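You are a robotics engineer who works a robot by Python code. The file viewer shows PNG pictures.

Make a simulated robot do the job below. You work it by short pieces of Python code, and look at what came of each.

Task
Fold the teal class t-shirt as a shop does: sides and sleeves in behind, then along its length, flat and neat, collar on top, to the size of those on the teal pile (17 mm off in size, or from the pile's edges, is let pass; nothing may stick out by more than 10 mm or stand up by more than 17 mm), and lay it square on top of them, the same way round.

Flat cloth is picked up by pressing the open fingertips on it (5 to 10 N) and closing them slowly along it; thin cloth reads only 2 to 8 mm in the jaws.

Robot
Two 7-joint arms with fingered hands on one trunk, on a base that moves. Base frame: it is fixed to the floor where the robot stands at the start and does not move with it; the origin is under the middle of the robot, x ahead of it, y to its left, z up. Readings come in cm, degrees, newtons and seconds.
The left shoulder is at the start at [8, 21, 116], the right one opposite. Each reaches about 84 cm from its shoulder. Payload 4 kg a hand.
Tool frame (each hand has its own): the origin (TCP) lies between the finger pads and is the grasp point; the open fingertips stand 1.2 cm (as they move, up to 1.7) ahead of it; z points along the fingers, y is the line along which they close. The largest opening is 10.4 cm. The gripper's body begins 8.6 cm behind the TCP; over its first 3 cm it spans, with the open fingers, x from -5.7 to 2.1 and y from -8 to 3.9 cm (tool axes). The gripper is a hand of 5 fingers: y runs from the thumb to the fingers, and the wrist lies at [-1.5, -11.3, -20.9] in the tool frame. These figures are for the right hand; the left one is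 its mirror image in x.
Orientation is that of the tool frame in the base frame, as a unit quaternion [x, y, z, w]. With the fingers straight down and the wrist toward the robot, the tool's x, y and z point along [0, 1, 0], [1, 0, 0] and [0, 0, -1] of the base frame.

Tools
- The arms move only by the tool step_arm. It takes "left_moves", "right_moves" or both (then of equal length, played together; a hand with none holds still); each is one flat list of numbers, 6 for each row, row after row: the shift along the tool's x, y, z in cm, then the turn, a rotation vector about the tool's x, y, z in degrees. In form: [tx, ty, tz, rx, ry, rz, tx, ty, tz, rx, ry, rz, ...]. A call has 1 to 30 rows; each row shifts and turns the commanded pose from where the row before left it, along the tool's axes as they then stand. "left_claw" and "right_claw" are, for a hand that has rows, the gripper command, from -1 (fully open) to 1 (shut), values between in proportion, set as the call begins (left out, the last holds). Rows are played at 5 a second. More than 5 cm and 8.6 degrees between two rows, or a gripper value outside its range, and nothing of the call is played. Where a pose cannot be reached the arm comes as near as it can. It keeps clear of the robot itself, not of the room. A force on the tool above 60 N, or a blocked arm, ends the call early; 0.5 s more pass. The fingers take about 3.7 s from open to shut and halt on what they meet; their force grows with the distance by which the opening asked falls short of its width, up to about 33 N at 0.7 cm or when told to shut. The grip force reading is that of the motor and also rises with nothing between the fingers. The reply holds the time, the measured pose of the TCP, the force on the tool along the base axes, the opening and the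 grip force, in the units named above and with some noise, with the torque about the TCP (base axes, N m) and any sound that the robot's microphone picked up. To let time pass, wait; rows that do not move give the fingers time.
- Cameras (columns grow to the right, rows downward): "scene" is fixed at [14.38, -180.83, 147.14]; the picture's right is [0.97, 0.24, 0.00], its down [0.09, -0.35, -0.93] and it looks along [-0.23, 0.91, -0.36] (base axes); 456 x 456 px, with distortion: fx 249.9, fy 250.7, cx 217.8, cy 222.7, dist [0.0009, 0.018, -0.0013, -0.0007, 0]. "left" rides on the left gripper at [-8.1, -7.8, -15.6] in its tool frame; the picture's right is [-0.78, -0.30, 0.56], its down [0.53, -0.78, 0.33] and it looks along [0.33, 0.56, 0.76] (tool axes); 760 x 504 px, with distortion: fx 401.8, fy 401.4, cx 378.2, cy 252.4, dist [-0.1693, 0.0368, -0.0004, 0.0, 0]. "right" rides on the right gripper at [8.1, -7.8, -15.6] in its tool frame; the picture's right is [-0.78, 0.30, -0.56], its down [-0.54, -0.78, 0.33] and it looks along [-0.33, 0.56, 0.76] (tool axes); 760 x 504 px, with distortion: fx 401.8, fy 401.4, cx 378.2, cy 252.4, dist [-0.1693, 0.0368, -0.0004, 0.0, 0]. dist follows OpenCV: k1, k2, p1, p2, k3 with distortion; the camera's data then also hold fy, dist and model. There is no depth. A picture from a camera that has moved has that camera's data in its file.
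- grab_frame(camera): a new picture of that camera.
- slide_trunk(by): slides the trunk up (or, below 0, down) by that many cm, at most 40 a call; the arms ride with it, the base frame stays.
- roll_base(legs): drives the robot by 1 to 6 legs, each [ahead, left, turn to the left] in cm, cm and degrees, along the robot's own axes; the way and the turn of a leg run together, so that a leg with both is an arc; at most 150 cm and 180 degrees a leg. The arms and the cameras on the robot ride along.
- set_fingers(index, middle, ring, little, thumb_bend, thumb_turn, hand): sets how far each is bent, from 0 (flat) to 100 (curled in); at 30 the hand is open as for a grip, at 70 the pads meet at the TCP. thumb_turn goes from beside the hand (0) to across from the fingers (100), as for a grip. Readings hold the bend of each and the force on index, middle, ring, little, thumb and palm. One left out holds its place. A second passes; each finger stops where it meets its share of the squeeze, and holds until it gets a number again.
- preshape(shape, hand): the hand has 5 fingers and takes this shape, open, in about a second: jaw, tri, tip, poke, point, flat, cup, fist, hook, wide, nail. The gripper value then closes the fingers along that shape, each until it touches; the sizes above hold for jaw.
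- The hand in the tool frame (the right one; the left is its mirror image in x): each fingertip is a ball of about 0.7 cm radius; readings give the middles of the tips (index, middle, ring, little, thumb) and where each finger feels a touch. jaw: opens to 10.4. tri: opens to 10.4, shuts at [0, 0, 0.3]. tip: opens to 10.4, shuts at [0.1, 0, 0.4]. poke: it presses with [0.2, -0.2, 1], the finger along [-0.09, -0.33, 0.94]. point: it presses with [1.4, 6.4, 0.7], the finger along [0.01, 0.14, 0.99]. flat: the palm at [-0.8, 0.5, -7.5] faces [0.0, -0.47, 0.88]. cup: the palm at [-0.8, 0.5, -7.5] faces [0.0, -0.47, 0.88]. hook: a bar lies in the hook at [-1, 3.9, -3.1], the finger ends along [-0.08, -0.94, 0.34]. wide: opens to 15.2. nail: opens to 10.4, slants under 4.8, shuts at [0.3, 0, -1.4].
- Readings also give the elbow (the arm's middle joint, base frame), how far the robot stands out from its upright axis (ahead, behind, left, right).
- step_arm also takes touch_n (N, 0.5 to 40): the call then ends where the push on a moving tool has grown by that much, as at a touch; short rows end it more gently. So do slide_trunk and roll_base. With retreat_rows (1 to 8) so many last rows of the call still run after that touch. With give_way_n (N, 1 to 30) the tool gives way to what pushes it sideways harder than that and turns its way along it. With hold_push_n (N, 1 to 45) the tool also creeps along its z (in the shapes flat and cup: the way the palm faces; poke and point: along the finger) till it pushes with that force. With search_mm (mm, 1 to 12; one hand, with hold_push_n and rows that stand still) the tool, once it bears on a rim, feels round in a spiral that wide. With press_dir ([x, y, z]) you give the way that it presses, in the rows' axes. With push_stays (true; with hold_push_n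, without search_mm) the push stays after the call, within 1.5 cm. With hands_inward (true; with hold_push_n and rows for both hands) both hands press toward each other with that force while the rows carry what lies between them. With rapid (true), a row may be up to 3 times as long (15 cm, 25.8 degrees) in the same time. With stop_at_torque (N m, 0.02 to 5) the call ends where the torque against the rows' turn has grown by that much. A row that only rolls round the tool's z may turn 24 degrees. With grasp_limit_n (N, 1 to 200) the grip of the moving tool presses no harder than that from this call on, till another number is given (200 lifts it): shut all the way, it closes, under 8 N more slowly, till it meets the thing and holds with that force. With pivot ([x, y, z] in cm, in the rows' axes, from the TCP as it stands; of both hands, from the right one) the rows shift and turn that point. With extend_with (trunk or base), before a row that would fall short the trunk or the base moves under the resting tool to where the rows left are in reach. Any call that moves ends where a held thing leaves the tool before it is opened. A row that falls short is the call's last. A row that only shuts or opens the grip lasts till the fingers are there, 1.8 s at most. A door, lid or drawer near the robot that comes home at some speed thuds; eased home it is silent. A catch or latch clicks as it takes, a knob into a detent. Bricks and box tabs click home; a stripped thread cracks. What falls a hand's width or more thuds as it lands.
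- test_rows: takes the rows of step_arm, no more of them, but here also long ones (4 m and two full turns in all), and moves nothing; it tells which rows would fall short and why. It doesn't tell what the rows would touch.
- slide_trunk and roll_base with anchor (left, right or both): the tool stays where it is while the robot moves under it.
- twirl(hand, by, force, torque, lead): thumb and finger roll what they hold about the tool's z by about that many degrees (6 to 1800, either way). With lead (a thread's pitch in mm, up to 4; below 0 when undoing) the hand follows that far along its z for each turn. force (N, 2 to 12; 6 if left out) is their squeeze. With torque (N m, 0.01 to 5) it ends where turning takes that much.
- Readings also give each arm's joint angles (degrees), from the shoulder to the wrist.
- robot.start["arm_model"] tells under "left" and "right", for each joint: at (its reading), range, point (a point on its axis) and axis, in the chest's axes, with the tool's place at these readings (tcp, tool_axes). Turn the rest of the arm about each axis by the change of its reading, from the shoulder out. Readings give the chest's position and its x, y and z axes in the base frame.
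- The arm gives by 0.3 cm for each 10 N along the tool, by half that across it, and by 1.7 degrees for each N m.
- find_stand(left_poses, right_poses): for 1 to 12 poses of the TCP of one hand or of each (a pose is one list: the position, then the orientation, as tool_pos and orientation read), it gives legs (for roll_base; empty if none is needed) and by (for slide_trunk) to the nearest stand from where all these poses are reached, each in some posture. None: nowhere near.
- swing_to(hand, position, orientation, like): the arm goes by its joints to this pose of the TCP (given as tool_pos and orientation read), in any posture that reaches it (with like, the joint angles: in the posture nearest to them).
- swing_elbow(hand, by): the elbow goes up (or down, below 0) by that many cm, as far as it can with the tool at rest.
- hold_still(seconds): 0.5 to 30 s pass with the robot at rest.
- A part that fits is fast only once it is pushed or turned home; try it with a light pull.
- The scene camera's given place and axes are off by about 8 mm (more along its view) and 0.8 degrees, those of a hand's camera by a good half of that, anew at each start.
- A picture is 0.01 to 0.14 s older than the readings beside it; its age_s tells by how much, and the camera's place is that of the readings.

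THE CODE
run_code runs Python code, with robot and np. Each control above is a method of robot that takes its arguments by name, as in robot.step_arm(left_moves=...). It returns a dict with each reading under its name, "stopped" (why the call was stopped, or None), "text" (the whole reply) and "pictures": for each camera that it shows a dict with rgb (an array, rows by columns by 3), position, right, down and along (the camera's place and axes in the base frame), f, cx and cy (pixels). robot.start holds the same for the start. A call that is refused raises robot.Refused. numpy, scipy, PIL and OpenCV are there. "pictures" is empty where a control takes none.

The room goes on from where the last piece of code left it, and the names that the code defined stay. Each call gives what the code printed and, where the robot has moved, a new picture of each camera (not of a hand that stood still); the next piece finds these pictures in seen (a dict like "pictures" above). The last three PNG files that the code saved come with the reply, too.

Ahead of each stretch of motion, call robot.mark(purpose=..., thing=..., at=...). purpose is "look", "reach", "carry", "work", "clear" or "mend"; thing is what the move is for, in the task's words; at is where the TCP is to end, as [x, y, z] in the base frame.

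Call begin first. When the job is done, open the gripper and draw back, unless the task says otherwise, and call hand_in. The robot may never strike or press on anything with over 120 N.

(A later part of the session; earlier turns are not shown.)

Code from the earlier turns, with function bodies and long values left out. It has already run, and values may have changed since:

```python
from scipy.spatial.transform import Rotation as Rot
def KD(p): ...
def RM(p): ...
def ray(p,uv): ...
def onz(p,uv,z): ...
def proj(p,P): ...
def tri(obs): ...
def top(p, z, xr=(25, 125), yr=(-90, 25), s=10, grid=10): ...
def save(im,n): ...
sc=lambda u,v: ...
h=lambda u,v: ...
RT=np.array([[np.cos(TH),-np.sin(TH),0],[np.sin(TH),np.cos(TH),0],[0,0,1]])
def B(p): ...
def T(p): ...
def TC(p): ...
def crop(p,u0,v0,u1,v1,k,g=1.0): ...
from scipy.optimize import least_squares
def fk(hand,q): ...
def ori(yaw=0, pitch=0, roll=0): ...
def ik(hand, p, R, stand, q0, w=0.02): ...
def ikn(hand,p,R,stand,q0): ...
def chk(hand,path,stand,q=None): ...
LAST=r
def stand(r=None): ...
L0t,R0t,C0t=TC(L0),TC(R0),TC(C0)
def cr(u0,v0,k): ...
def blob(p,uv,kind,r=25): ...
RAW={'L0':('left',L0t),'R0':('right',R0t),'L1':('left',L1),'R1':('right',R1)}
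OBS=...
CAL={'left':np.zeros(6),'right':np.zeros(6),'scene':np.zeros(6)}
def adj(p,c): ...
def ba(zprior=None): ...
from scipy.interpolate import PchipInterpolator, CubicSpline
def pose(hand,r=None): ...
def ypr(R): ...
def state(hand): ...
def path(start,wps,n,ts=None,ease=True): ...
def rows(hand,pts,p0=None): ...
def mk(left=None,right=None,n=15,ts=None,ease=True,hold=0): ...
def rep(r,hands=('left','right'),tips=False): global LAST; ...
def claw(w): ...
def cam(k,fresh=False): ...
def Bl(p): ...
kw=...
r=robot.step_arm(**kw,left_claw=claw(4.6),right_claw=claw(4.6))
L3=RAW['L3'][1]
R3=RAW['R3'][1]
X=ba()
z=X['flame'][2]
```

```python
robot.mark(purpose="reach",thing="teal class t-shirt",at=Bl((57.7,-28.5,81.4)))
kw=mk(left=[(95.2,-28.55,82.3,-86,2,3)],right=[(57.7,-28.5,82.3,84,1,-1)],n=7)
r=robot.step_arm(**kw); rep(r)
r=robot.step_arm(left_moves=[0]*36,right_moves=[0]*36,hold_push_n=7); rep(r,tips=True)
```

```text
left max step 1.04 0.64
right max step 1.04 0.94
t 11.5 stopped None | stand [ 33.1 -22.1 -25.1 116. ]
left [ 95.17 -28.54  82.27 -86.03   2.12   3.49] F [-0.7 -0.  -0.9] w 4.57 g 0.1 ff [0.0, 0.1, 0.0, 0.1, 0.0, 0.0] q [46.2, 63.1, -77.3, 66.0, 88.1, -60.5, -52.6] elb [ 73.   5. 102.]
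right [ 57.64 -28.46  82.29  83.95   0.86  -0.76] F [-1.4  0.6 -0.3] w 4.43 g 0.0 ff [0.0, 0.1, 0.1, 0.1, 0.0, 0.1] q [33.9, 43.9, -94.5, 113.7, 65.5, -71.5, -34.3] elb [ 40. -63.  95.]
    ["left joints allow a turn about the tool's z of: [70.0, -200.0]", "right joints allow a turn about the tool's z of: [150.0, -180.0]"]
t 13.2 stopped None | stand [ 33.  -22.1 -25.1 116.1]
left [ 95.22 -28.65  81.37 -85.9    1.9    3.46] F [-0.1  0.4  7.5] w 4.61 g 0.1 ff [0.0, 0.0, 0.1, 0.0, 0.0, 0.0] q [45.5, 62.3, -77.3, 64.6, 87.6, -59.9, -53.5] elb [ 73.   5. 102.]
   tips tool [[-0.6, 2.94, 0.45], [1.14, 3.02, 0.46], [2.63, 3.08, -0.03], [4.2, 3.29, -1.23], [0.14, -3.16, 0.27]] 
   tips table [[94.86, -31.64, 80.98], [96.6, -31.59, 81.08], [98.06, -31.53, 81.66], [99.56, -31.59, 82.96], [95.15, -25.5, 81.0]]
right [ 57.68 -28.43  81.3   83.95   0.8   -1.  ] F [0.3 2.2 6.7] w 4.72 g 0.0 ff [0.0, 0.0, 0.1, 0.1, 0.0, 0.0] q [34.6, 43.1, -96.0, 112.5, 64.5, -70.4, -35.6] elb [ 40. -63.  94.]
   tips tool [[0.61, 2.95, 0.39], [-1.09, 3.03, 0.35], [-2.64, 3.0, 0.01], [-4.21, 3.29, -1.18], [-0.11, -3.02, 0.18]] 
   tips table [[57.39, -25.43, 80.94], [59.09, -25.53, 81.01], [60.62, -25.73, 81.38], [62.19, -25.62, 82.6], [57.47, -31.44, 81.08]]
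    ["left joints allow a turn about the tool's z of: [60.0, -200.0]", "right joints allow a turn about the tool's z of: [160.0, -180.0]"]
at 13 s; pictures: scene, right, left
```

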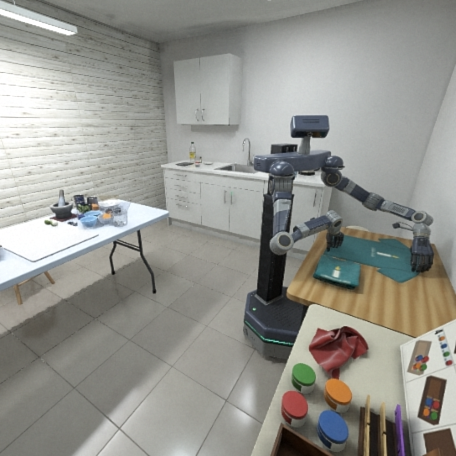

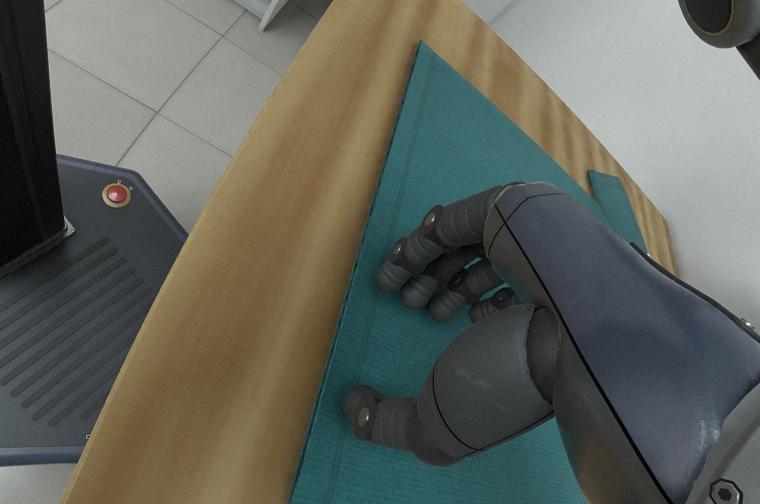

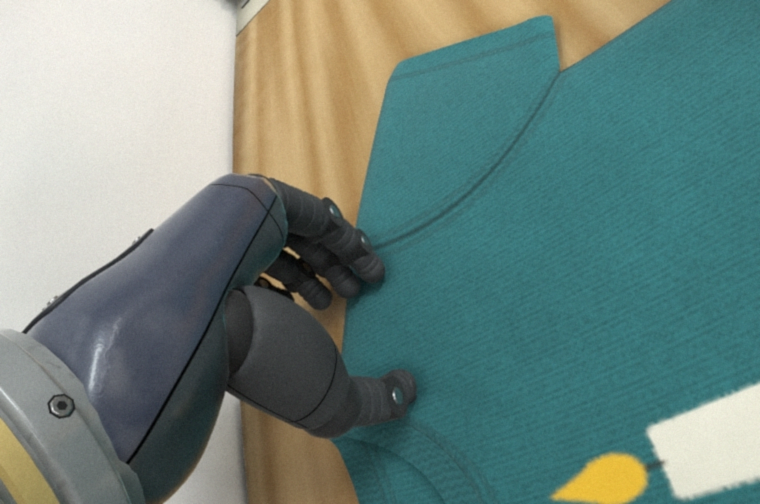

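```python
RAW['L4']=('left',TC(seen['left']));RAW['R4']=('right',TC(seen['right']))
robot.mark(purpose="work",thing="teal class t-shirt",at=Bl((57.7,-28.5,81.4)))
r=robot.step_arm(left_moves=[0]*72,right_moves=[0]*72,hold_push_n=7,left_claw=1,right_claw=1); rep(r,tips=True)
save(crop(r['pictures']['right'],260,200,500,440,4,.7),'a.png');save(crop(r['pictures']['left'],260,200,500,440,4,.7),'b.png')
```

```text
t 18.3 stopped None | stand [ 33.1 -22.1 -25.1 116.1]
left [ 95.28 -28.6   81.35 -86.04   2.22   3.62] F [1.3 1.2 6.9] w 0.0 g 32.6 ff [0.1, 0.0, 0.0, 0.0, 0.0, 0.0] q [45.7, 62.0, -77.0, 64.7, 87.6, -59.9, -53.9] elb [ 73.   5. 102.]
   tips tool [[-0.76, 0.29, 0.35], [0.87, 0.23, 0.41], [2.7, 0.0, 0.11], [4.3, 0.19, -1.15], [-0.01, -1.08, 0.31]] 
   tips table [[94.56, -28.96, 80.96], [96.19, -28.78, 81.0], [97.97, -28.41, 81.41], [99.5, -28.44, 82.78], [95.21, -27.53, 81.0]]
right [ 57.76 -28.45  81.36  83.82   1.05  -1.07] F [0.3 0.3 6.7] w 0.0 g 33.3 ff [0.0, 0.0, 0.1, 0.0, 0.1, 0.1] q [34.7, 43.0, -95.8, 112.6, 64.5, -70.4, -35.7] elb [ 40. -63.  94.]
   tips tool [[0.64, 0.2, 0.37], [-0.58, 0.43, 0.41], [-2.79, -0.02, 0.1], [-4.3, 0.25, -1.1], [0.01, -1.09, 0.33]] 
   tips table [[57.16, -28.17, 80.98], [58.4, -28.07, 80.97], [60.54, -28.76, 81.31], [62.04, -28.68, 82.54], [57.64, -29.52, 81.01]]
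    ["left joints allow a turn about the tool's z of: [60.0, -200.0]", "right joints allow a turn about the tool's z of: [160.0, -180.0]"]
Traceback (most recent call last):
  File "code14", line 4, in <module>
    save(crop(r['pictures']['right'],260,200,500,440,4,.7),'a.png');save(crop(r['pictures']['left'],260,200,500,440,4,.7),'b.png')
              ~~~~~~~~~~~~~^^^^^^^^^
KeyError: 'right'
at 18 s; pictures: scene, right, left
```

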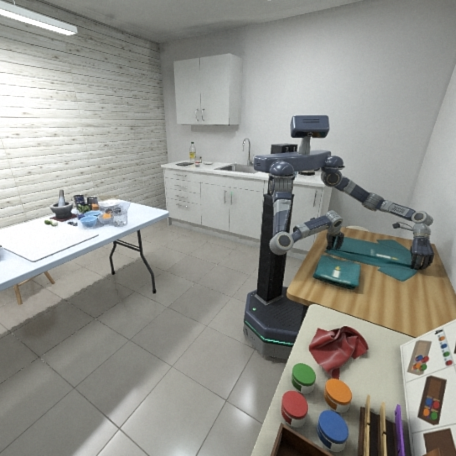

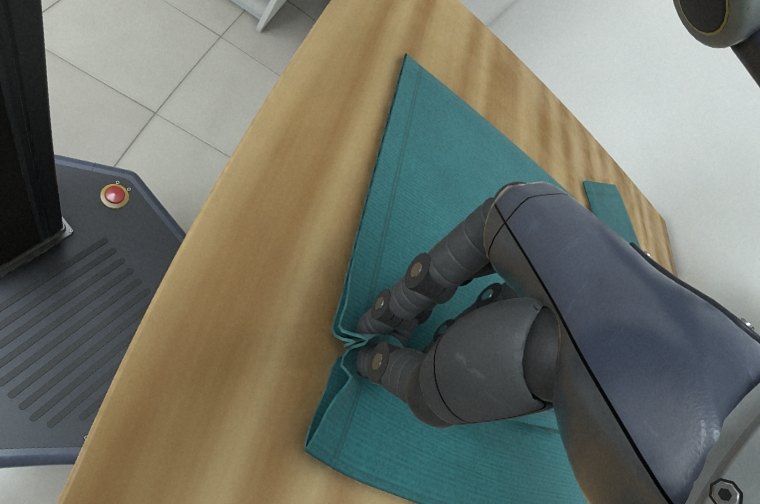

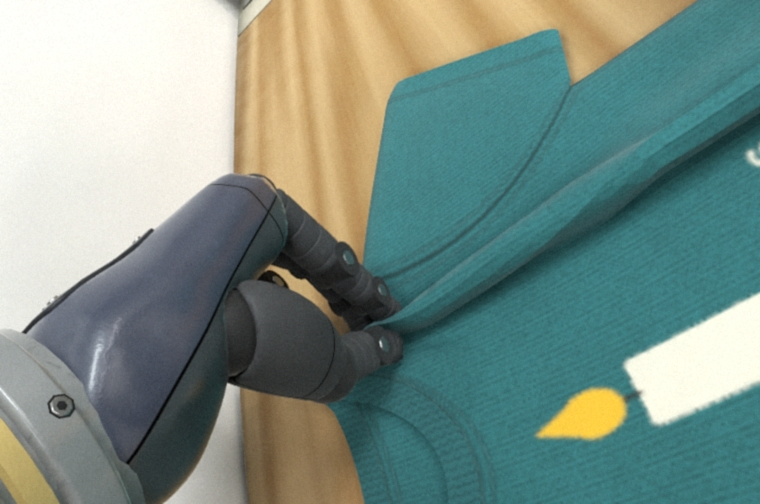

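```python
save(crop(seen['right'],280,270,440,480,5,.7),'a.png');save(crop(seen['left'],300,220,540,420,4,.7),'b.png')
kw=mk(left=[(95.2,-28.8,90,-86,2,4),(93.5,-32,107,-84,0,12),(91.6,-41,118,-82,0,18)],right=[(57.4,-28.7,90,84,1,-1),(55.6,-32,107,80,0,0),(53.7,-41,118,76,0,0)],n=22,ts=[0,.22,.65,1])
print(robot.test_rows(**kw)['text'])
```

```text
left max step 2.4 1.43
right max step 2.39 0.74
every row is in reach
left fingertips at the last pose, as now bent (base frame): [[74.4, -67.1, 116.9], [75.8, -67.4, 117.4], [77.6, -67.4, 118.3], [78.7, -67.7, 120.0], [75.3, -65.8, 117.3]]
right fingertips at the last pose, as now bent (base frame): [[38.5, -54.9, 117.2], [39.7, -55.4, 117.2], [41.3, -56.8, 117.5], [42.7, -57.4, 118.8], [38.3, -56.3, 117.3]]
at 18 s; pictures: scene, a.png, b.png
```

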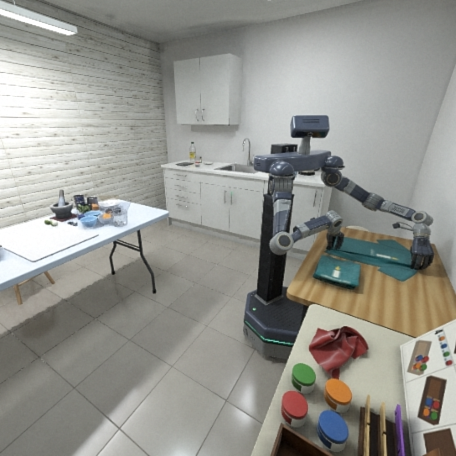

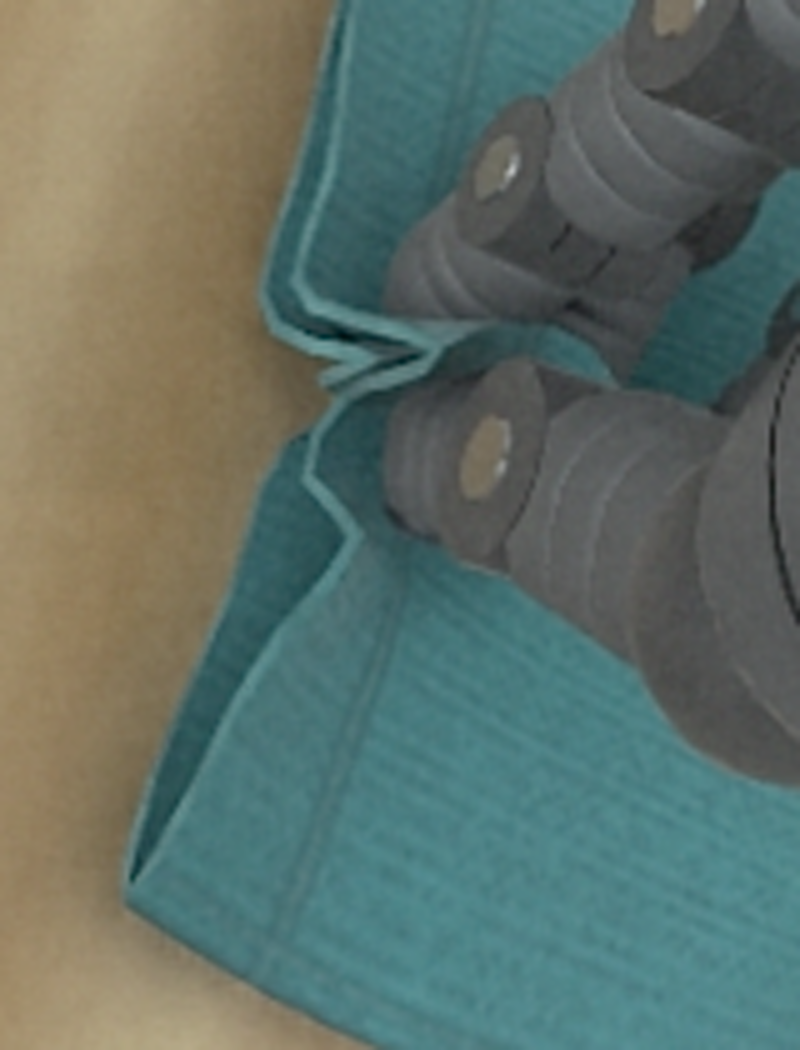

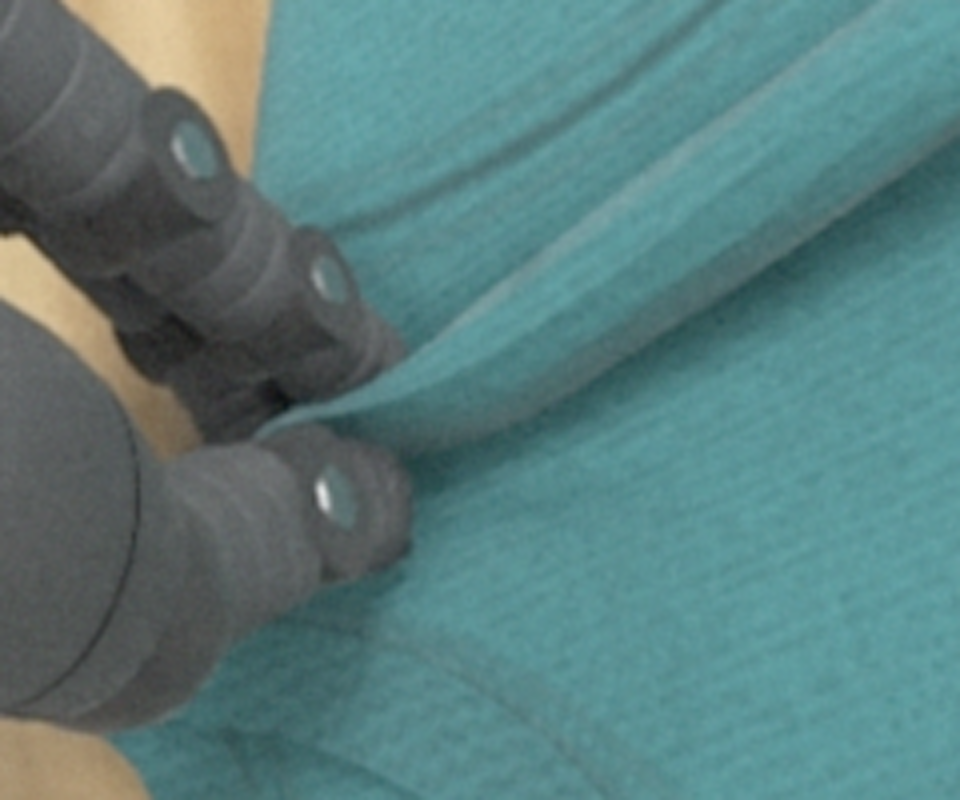

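```python
robot.mark(purpose="work",thing="teal class t-shirt",at=Bl((53.7,-41,118)))
kw=mk(left=[(95.0,-28.8,94,-86,2,5)],right=[(57.2,-28.7,94,83,1,-1)],n=10)
r=robot.step_arm(**kw); rep(r)
def scn(name='c.png',box=(280,150,456,310),k=6,g=.8): save(crop(robot.grab_frame(camera='scene')['pictures']['scene'],*box,k,g),name)
scn()
```

```text
left max step 1.58 0.18
right max step 1.58 0.1
t 20.8 stopped None | stand [ 33.1 -22.1 -25.1 116. ]
left [ 94.99 -28.83  93.62 -85.92   1.81   4.26] F [-0.2  0.4  0.5] w 0.0 g 32.8 ff [0.0, 0.0, 0.0, 0.0, 0.0, 0.0] q [46.3, 74.5, -71.7, 72.8, 91.1, -69.5, -42.1] elb [ 75.   6. 107.]
right [ 57.21 -28.64  93.64  83.48   0.89  -0.86] F [-0.3  0.9 -1.1] w 0.0 g 33.1 ff [0.1, 0.0, 0.0, 0.0, 0.0, 0.0] q [22.7, 57.2, -73.7, 121.4, 79.0, -82.8, -18.8] elb [ 46. -64.  99.]
    ["left joints allow a turn about the tool's z of: [80.0, -210.0]", "right joints allow a turn about the tool's z of: [80.0, -180.0]"]
at 21 s; pictures: scene, right, left, c.png
```

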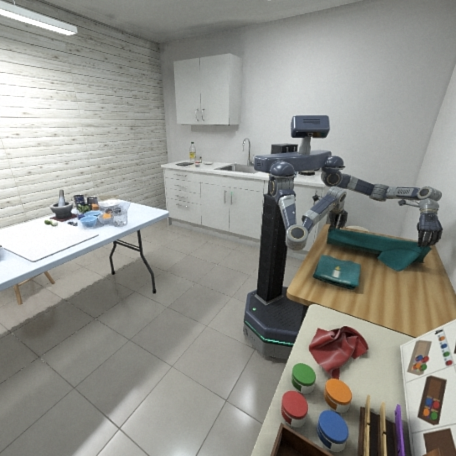

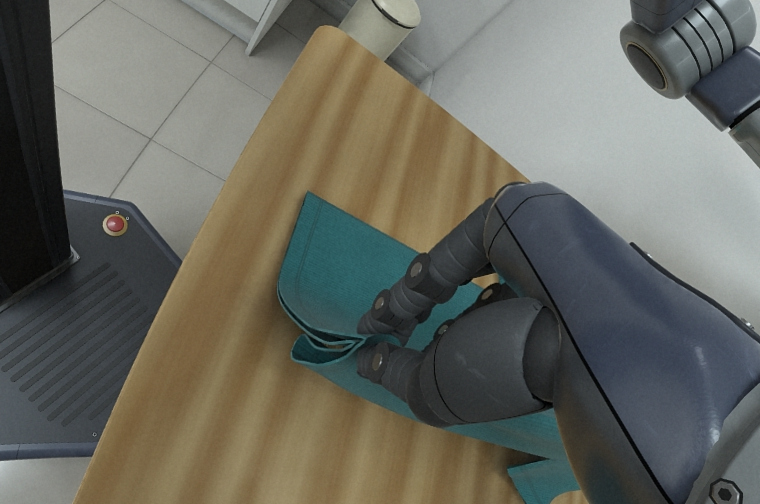

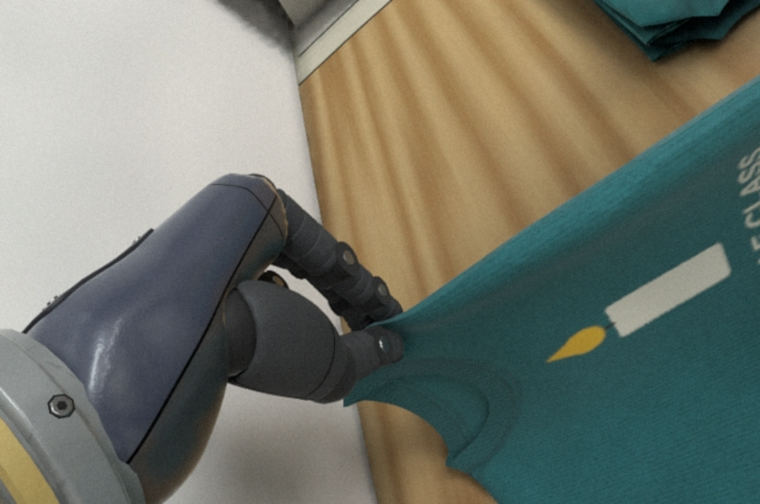

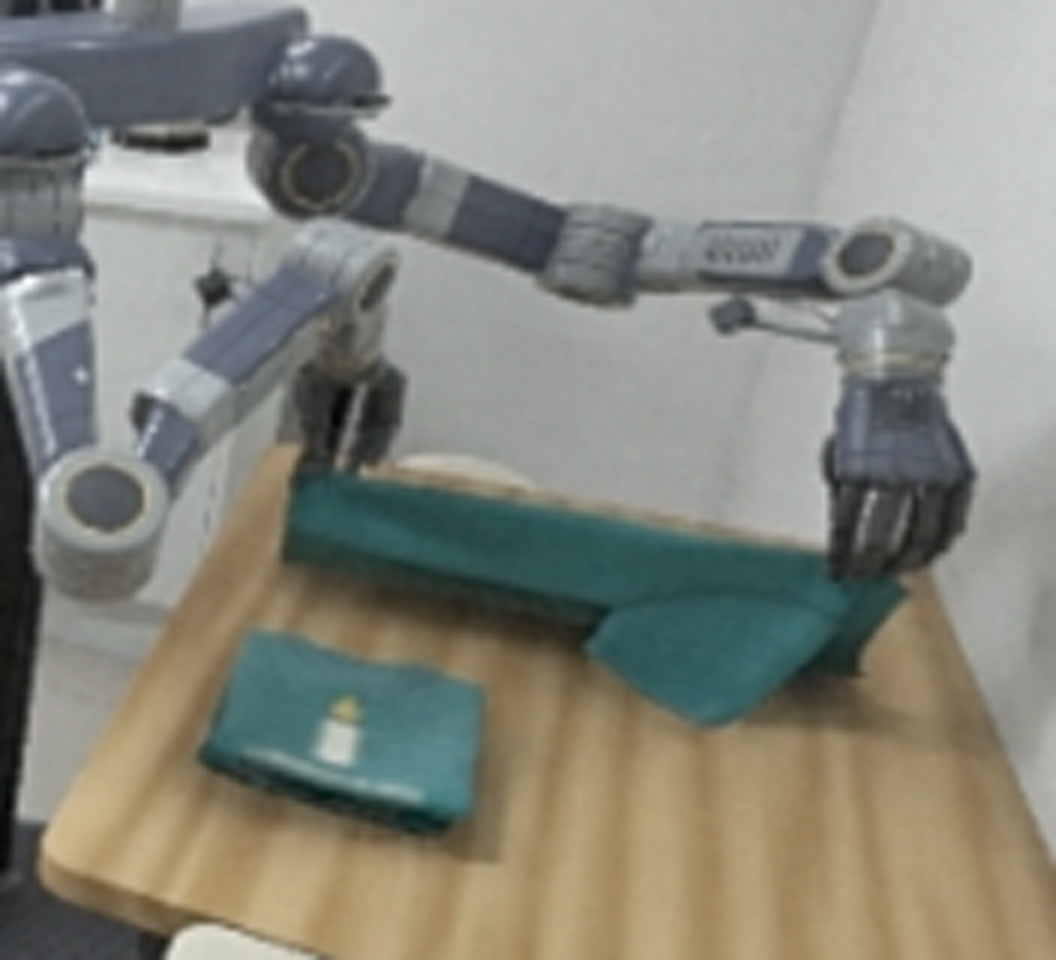

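```python
kw=mk(left=[(93.6,-32,108,-85,2,7),(91.8,-41,117.5,-84,2,9)],right=[(55.8,-32,108,81,0,-1),(54.0,-41,117.5,79,0,-1)],n=16,ts=[0,.52,1])
t=robot.test_rows(**kw)['text'];print(t.split('\n')[0])
if t.startswith('every'):
    r=robot.step_arm(**kw); rep(r); scn(box=(280,120,456,310),k=5)
```

```text
left max step 2.33 0.46
right max step 2.33 0.42
every row is in reach
t 25.3 stopped None | stand [ 33.1 -22.1 -25.1 115.7]
left [ 91.65 -40.98 117.4  -84.42   1.9    9.43] F [-0.1 -0.4 -0.6] w 0.0 g 33.2 ff [0.0, 0.0, 0.1, 0.0, 0.0, 0.0] q [24.2, 105.4, -63.4, 58.4, 96.2, -81.0, -23.2] elb [ 78.  -5. 123.]
right [ 53.93 -41.03 117.41  78.89  -0.05  -0.72] F [ 0.1  1.  -0.8] w 0.0 g 32.9 ff [0.0, 0.0, 0.0, 0.0, 0.0, 0.1] q [36.7, 95.3, -35.8, 107.6, 129.4, -101.9, -12.2] elb [ 44. -71. 117.]
    ["left joints allow a turn about the tool's z of: [50.0, -20.0]", "right joints allow a turn about the tool's z of: [20.0, -60.0]"]
at 25 s; pictures: scene, right, left, c.png
```

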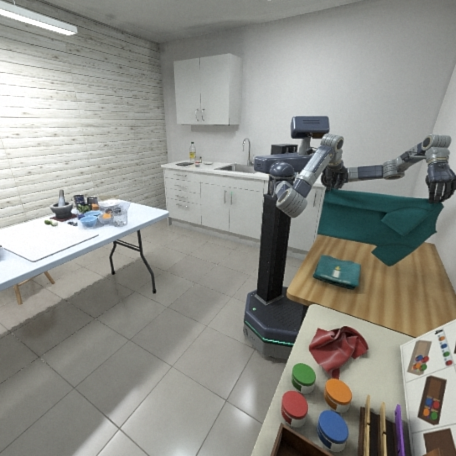

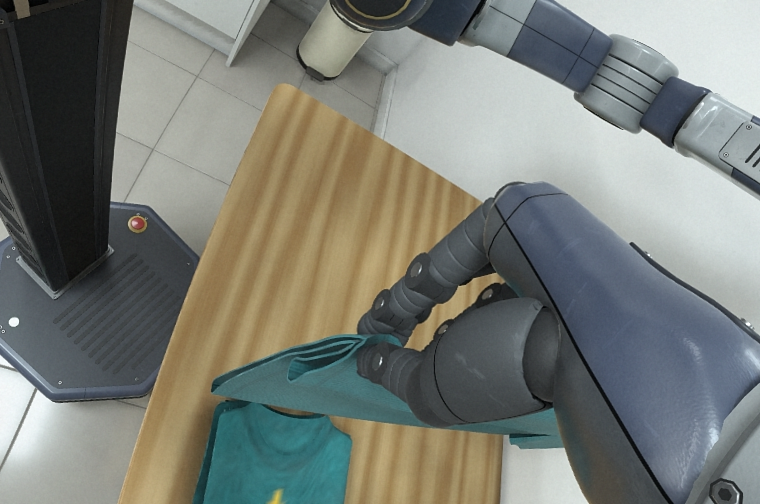

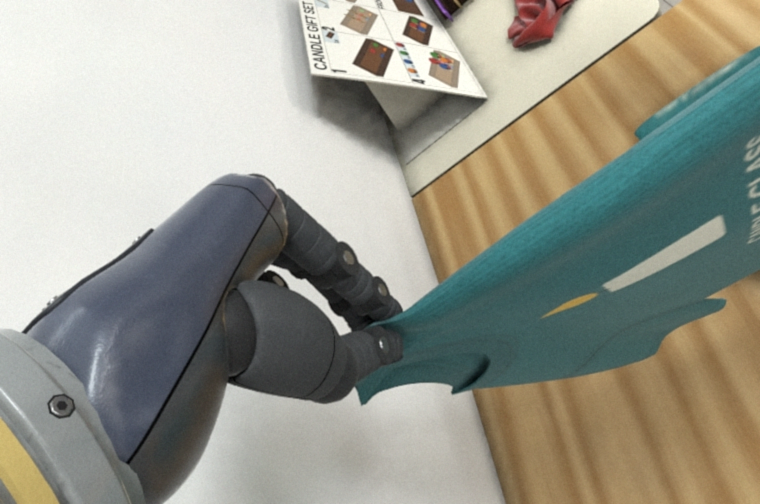

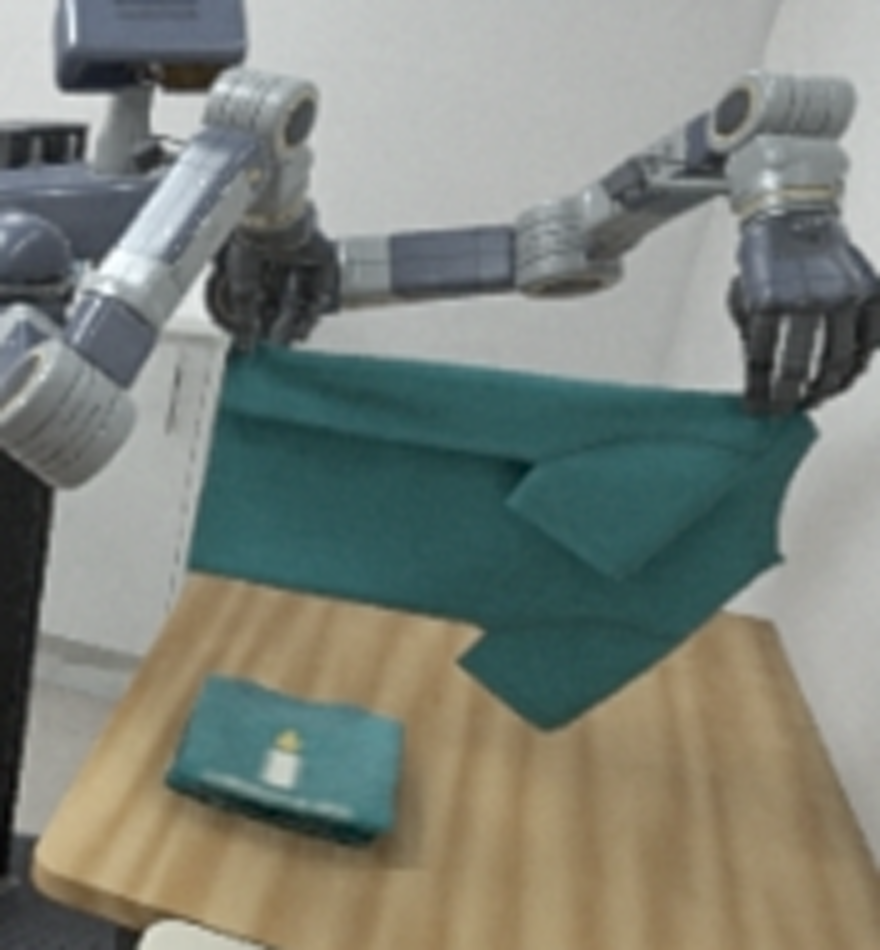

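```python
robot.mark(purpose="work",thing="teal class t-shirt",at=Bl((54,-2,82.1)))
kw=mk(left=[(91.8,-35.5,113.3,-84,4,9),(91.8,-24,103,-85,14,8),(91.8,-12,91.3,-86,28,8),(91.8,-4.5,83.8,-86,37,8),(91.8,-2,82.4,-86,38,8)],
      right=[(54,-35.5,113.3,79,-3,-1),(54,-24,103,80,-13,-1),(54,-12,91.3,80,-27,-1),(54,-4.5,83.6,80,-36,-1),(54,-2,82.1,80,-37,-1)],n=30,ts=[0,.14,.43,.74,.94,1])
t=robot.test_rows(**kw)['text'];print(t)
for hn in('left','right'):
    pass
chk('left',[((91.8,-24,103),(-85,14,8)),((91.8,-12,91.3),(-86,28,8)),((91.8,-2,82.4),(-86,38,8))],stand(),np.array(LAST['left_joint angles']))
chk('right',[((54,-24,103),(80,-13,-1)),((54,-12,91.3),(80,-27,-1)),((54,-2,82.4),(80,-37,-1))],stand(),np.array(LAST['right_joint angles']))
```

```text
left max step 2.28 2.18
right max step 2.31 2.18
left hand would fall short: row 22 (row 22: the arm would meet the other arm; short by 1.3 cm and 1.0 degrees; another posture of the arm reaches the last pose; with extend_with the robot looks for a place from which the rows are in reach)
right hand would fall short: row 20, 21 (row 20: the arm would meet the other arm; short by 0.6 cm and 0.0 degrees; another posture of the arm reaches the last pose; with extend_with the robot looks for a place from which the rows are in reach)
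left fingertips at the last pose, as now bent (base frame): [[86.0, -30.1, 82.1], [87.5, -30.3, 82.3], [89.4, -30.2, 82.5], [91.0, -29.7, 83.8], [87.0, -29.1, 81.4]]
right fingertips at the last pose, as now bent (base frame): [[50.6, -18.0, 81.8], [51.7, -18.4, 81.7], [53.6, -19.6, 82.2], [55.3, -19.4, 83.1], [50.6, -19.2, 82.6]]
   l (91.8, -24, 103) (-85, 14, 8) [ 61  73 -61  89  97 -72 -40] 0.0 [ 71.  12. 106.]
   l (91.8, -12, 91.3) (-86, 28, 8) [ 79  48 -58  80 103 -81 -76] 0.0 [61. 12. 95.]
   l (91.8, -2, 82.4) (-86, 38, 8) [  80   46  -53   49  110  -95 -105] 0.0 [60. 12. 94.]
   r (54, -24, 103) (80, -13, -1) [  1  95 -68 116  98 -84  12] 0.0 [ 57. -59. 118.]
   r (54, -12, 91.3) (80, -27, -1) [-33  87 -88  91  83 -82  18] 0.0 [ 61. -42. 114.]
   r (54, -2, 82.4) (80, -37, -1) [-61  79 -92  51  82 -82   7] 0.0 [ 56. -28. 110.]
at 25 s; pictures: scene
```

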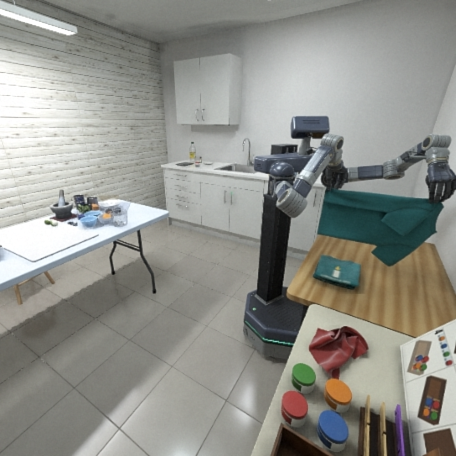

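```python
def lay(ve,pr,uo=0,yr=80):
    vs=np.interp([0,1,2,3,4],[0,4],[0,0])+np.array([-38,ve-20.5,ve-9.5,ve-2.3,ve])
    zs=[114,103,91.6,83.9,82.3]
    L=[(91.8+uo,v,z,-85,p,8) for v,z,p in zip(vs,zs,[3,10,22,32,33])]
    R=[(54+uo,v,z-(.3 if z<85 else 0),yr,p,-1) for v,z,p in zip(vs,zs,pr)]
    return mk(left=L,right=R,n=30,ts=[0,.1,.41,.73,.94,1])
for ve,pr,uo,yr in[(-5,[0,-2,-10,-25,-28],0,80),(-5,[0,0,-3,-20,-25],0,80),(-5,[0,-2,-10,-25,-28],2,80),(-3,[0,0,-3,-20,-25],1,80)]:
    print(ve,pr,uo,yr);print([l for l in robot.test_rows(**lay(ve,pr,uo,yr))['text'].split('\n') if 'fingertips' not in l])
```

```text
-5 [0, -2, -10, -25, -28] 0 80
left max step 2.33 2.33
right max step 2.32 3.47
['right hand would fall short: row 24, 25, 26, 27, 28, 29 (row 24: the arm would meet the other arm; short by 1.5 cm and 2.0 degrees; another posture of the arm reaches the last pose; with extend_with the robot looks for a place from which the rows are in reach)']
-5 [0, 0, -3, -20, -25] 0 80
left max step 2.33 2.33
right max step 2.32 4.17
['right hand would fall short: row 26, 27, 28, 29 (row 26: the arm would meet the other arm; short by 1.5 cm and 3.0 degrees; another posture of the arm reaches the last pose; with extend_with the robot looks for a place from which the rows are in reach)']
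-5 [0, -2, -10, -25, -28] 2 80
left max step 2.33 2.33
right max step 2.32 3.47
['right hand would fall short: row 27, 28, 29 (row 27: the arm would meet the other arm; short by 1.2 cm and 1.0 degrees; another posture of the arm reaches the last pose; with extend_with the robot looks for a place from which the rows are in reach)']
-3 [0, 0, -3, -20, -25] 1 80
left max step 2.61 2.33
right max step 2.61 4.17
['right hand would fall short: row 25, 26, 27, 28, 29 (row 25: the arm would meet the other arm; short by 1.6 cm and 3.0 degrees; another posture of the arm reaches the last pose; with extend_with the robot looks for a place from which the rows are in reach)']
at 26 s; pictures: scene
```

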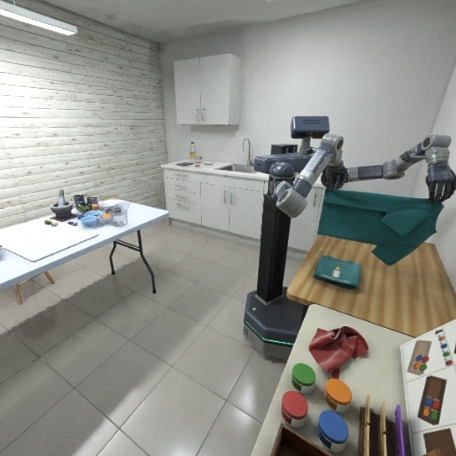

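```python
def lay(ve,pr,uo=0,yr=80,rr=-1,pl=[3,10,22,30,31],rl=9):
    vs=np.array([-38.5,ve-20.5,ve-9.5,ve-2.3,ve]); zs=[114.3,103,91.6,83.9,82.3]; k=[.3,.8,1,1,1]
    L=[(91.8+uo*a,v,z,-85,p,rl) for v,z,p,a in zip(vs,zs,pl,k)]
    R=[(54+uo*a,v,z-(.3 if z<85 else 0),79+(yr-79)*a,p,-1+(rr+1)*a) for v,z,p,a in zip(vs,zs,pr,k)]
    return mk(left=L,right=R,n=30,ts=[0,.09,.41,.73,.94,1])
for a in[(-5,[0,-2,-10,-25,-28],3.5,84,3),(-5,[0,-3,-16,-32,-35],3.5,84,3),(-4,[0,-3,-16,-32,-35],3,84,5),(-5,[0,-3,-16,-32,-35],2,84,5)]:
    print(a);print([l for l in robot.test_rows(**lay(*a))['text'].split('\n') if 'fingertips' not in l])
```

```text
(-5, [0, -2, -10, -25, -28], 3.5, 84, 3)
left max step 2.36 1.8
right max step 2.35 3.47
['every row is in reach']
(-5, [0, -3, -16, -32, -35], 3.5, 84, 3)
left max step 2.36 1.8
right max step 2.35 3.55
['right hand would fall short: row 27, 28, 29 (row 27: the arm would meet the other arm; short by 1.0 cm and 1.0 degrees; another posture of the arm reaches the last pose; with extend_with the robot looks for a place from which the rows are in reach)']
(-4, [0, -3, -16, -32, -35], 3, 84, 5)
left max step 2.49 1.8
right max step 2.49 3.55
['right hand would fall short: row 27, 28, 29 (row 27: the arm would meet the other arm; short by 1.2 cm and 1.0 degrees; another posture of the arm reaches the last pose; with extend_with the robot looks for a place from which the rows are in reach)']
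(-5, [0, -3, -16, -32, -35], 2, 84, 5)
left max step 2.35 1.8
right max step 2.35 3.55
['right hand would fall short: row 27, 28, 29 (row 27: the arm would meet the other arm; short by 1.1 cm and 1.0 degrees; another posture of the arm reaches the last pose; with extend_with the robot looks for a place from which the rows are in reach)']
at 26 s; pictures: scene
```

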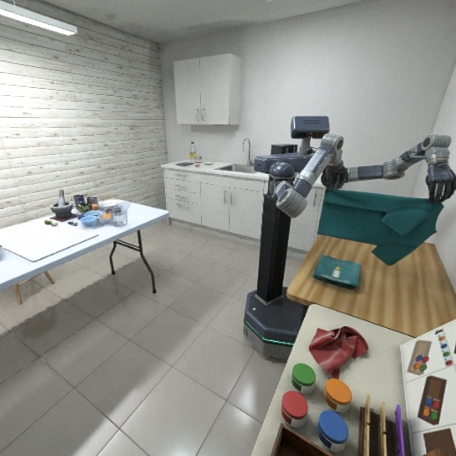

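```python
WL=[(93.2,-39,114.3,-85,3,9),(95.3,-28,103.3,-85,10,9),(95.3,-16,91.8,-85,22,9),(95.3,-8,84.2,-85,30,9),(95.3,-5,82.3,-85,31,9)]
WR=[(55.4,-39,114.3,81,0,0),(57.5,-28,103.3,84,-2,3),(57.5,-16,91.8,84,-9,3),(57.5,-8,84.0,84,-24,3),(57.5,-5,82.0,84,-28,3)]
kw=mk(left=WL,right=WR,n=30,ts=[0,.08,.39,.72,.93,1])
t=robot.test_rows(**kw)['text'];print(t.split('\n')[0])
robot.mark(purpose="work",thing="teal class t-shirt",at=Bl((57.5,-5,82.0)))
if t.startswith('every'):
    r=robot.step_arm(left_moves=kw['left_moves'][:6*16],right_moves=kw['right_moves'][:6*16]); rep(r); scn(box=(280,140,456,310),k=5)
```

```text
left max step 2.22 1.82
right max step 2.25 3.49
every row is in reach
t 30.1 stopped None | stand [ 33.1 -22.1 -25.1 115.9]
left [ 95.31 -22.58  98.   -85.02  15.35   9.16] F [-1.2  0.7 -0.8] w 0.0 g 33.2 ff [0.0, 0.1, 0.1, 0.1, 0.0, 0.0] q [61.5, 68.4, -64.4, 82.1, 96.7, -68.5, -51.5] elb [ 70.  11. 104.]
right [ 57.64 -22.44  98.14  84.03  -4.14   3.  ] F [-0.3  0.9 -1.7] w 0.0 g 32.7 ff [0.1, 0.1, 0.0, 0.0, 0.0, 0.0] q [5.2, 81.4, -74.9, 111.7, 92.1, -74.4, -3.1] elb [ 56. -61. 111.]
    ["left joints allow a turn about the tool's z of: [130.0, -200.0]", "right joints allow a turn about the tool's z of: [60.0, -130.0]"]
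at 30 s; pictures: scene, right, left, c.png
```

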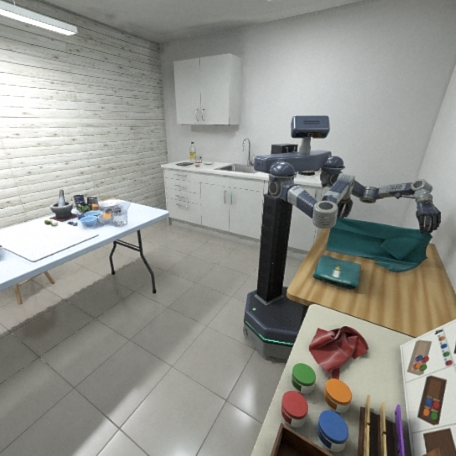

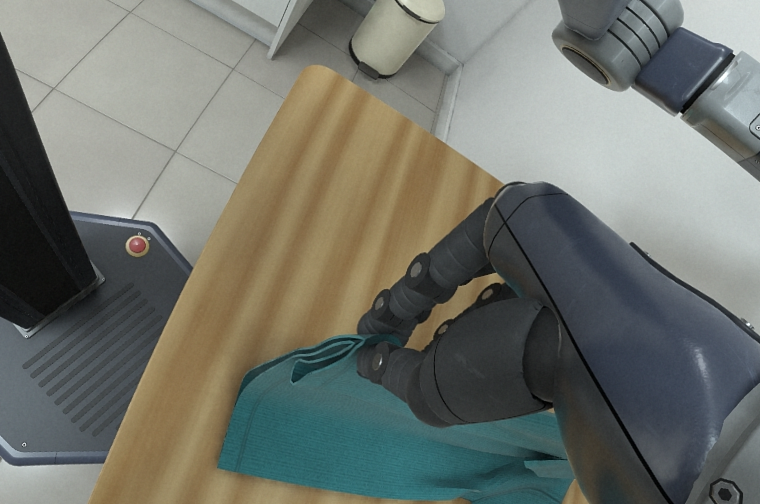

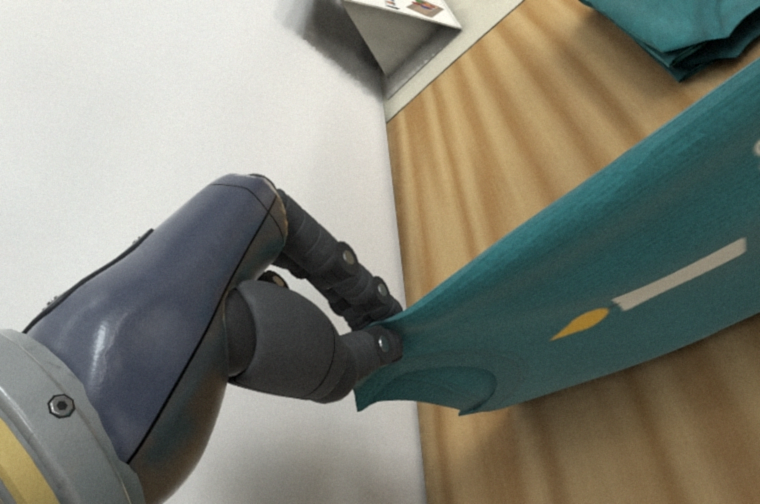

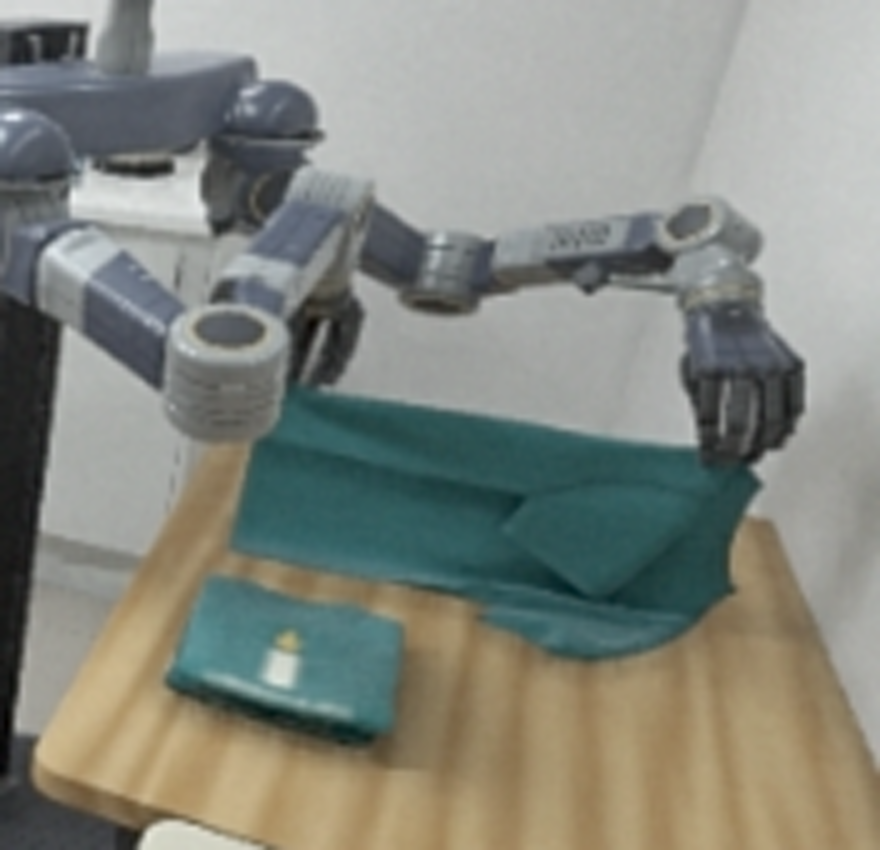

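```python
def avg(k,n=5):
    ps=[robot.grab_frame(camera=k)['pictures'][k] for _ in range(n)]
    p=dict(ps[-1]); p['rgb']=np.mean([q['rgb'] for q in ps],0).astype(np.uint8); return adj(TC(p),CAL[k])
c=avg('scene'); save(crop(c,360,235,440,285,13,.8),'a.png')
save(crop(seen['right'],420,400,620,504,6,.7),'b.png')
save(top(cam('right'),80.4,xr=(50,100),yr=(-48,-5),s=18,grid=5),'c.png')
```

```text
at 31 s; pictures: a.png, b.png, c.png
```

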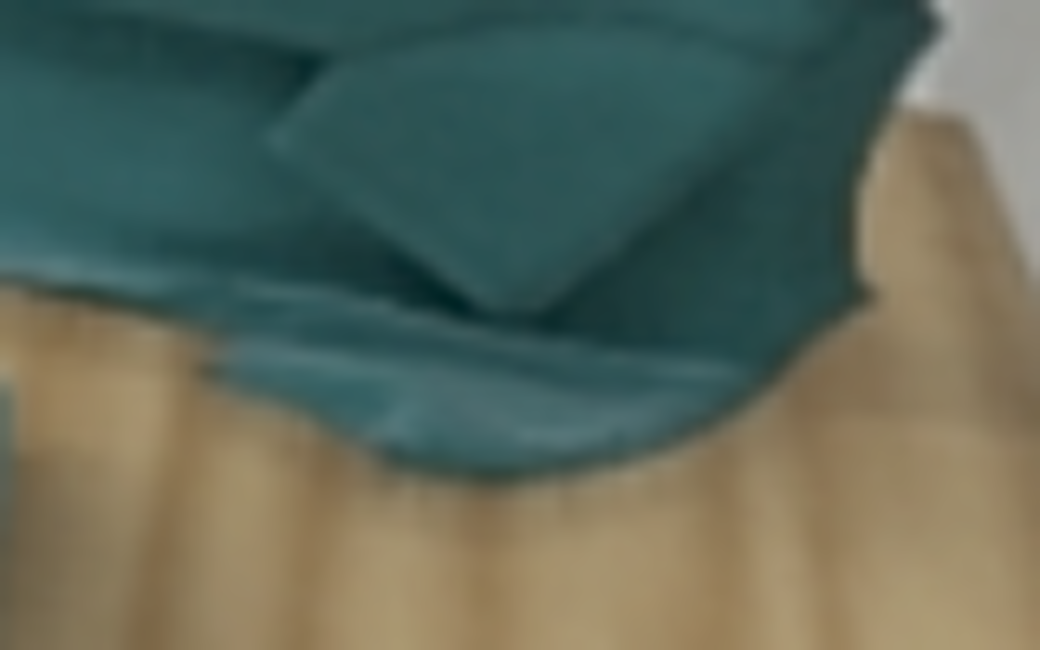

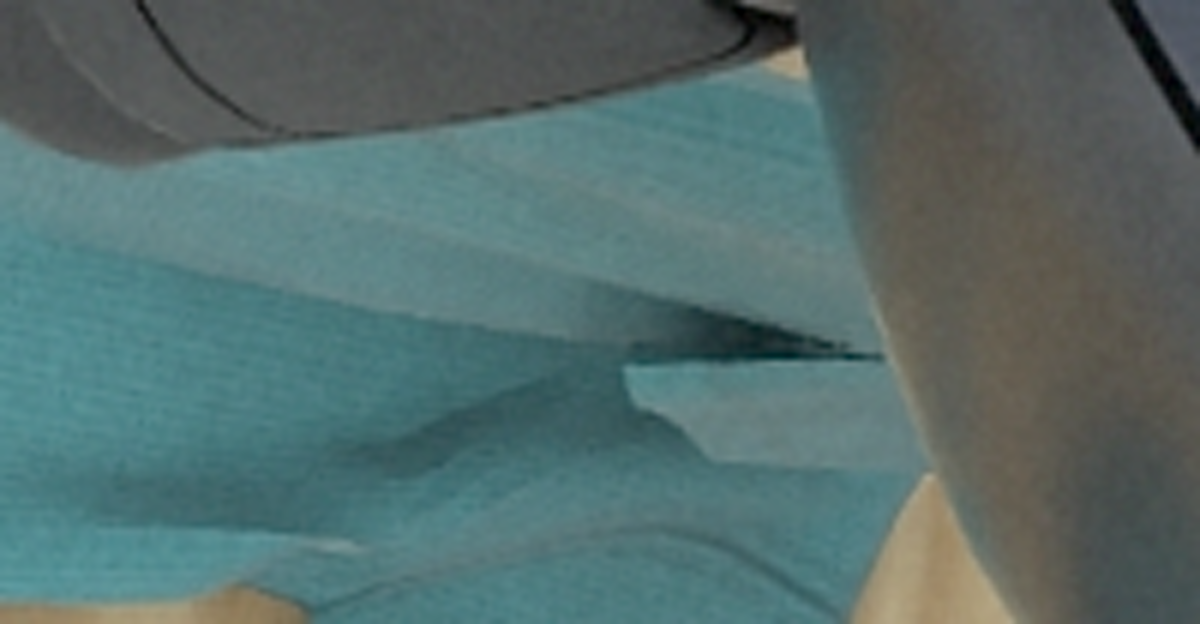

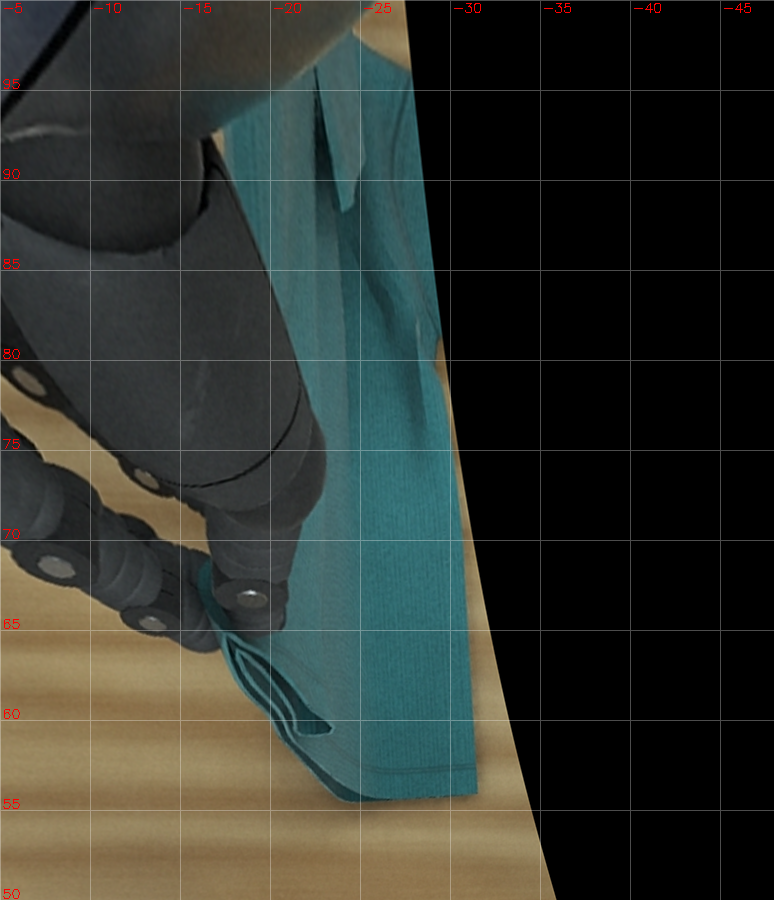

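```python
pts=[((55.87,-3.1,80.45),sc(380,198)),((88.36,-19.74,80.45),sc(746,341)),((83.42,-19.7,80.45),sc(684,326)),((100.48,-25.22,80.4),sc(934,409)),((100.58,-14.4,80.4),sc(920,353)),((81.86,-36.58,80.4),sc(662,407)),((80.26,-39.93,80.4),sc(645,424)),((89.1,-45.7,80.4),sc(782,497)),((80.3,0.5,80.4),sc(655,235)),((89.1,6.2,80.4),sc(750,233))]
def f(c): return np.r_[np.concatenate([(proj(adj(C0t,c),P)[0]-uv)/.5 for P,uv in pts]),c[:3]/.8,c[3:]/.6]
s=least_squares(f,np.zeros(6),loss='soft_l1');CAL['scene']=s.x;print(s.x.round(2),(s.fun[:20]*.5).round(1))
c=avg('scene',3)
save(np.hstack([top(c,80.4,xr=(48,108),yr=(-50,-10),s=14,grid=5),top(adj(C0t,CAL['scene']),80.4,xr=(48,108),yr=(-50,-10),s=14,grid=5)]),'a.png')
```

```text
[ 0.01  0.11 -0.03 -0.9   0.43  0.32] [ 0.2 -0.1  0.9  0.   0.1  0.1  0.4  0.1  0.  -0.2  0.3  0.4 -0.8 -0.1
 -0.5 -0.5 -1.4  0.1 -0.2  0.2]
at 31 s; pictures: a.png
```

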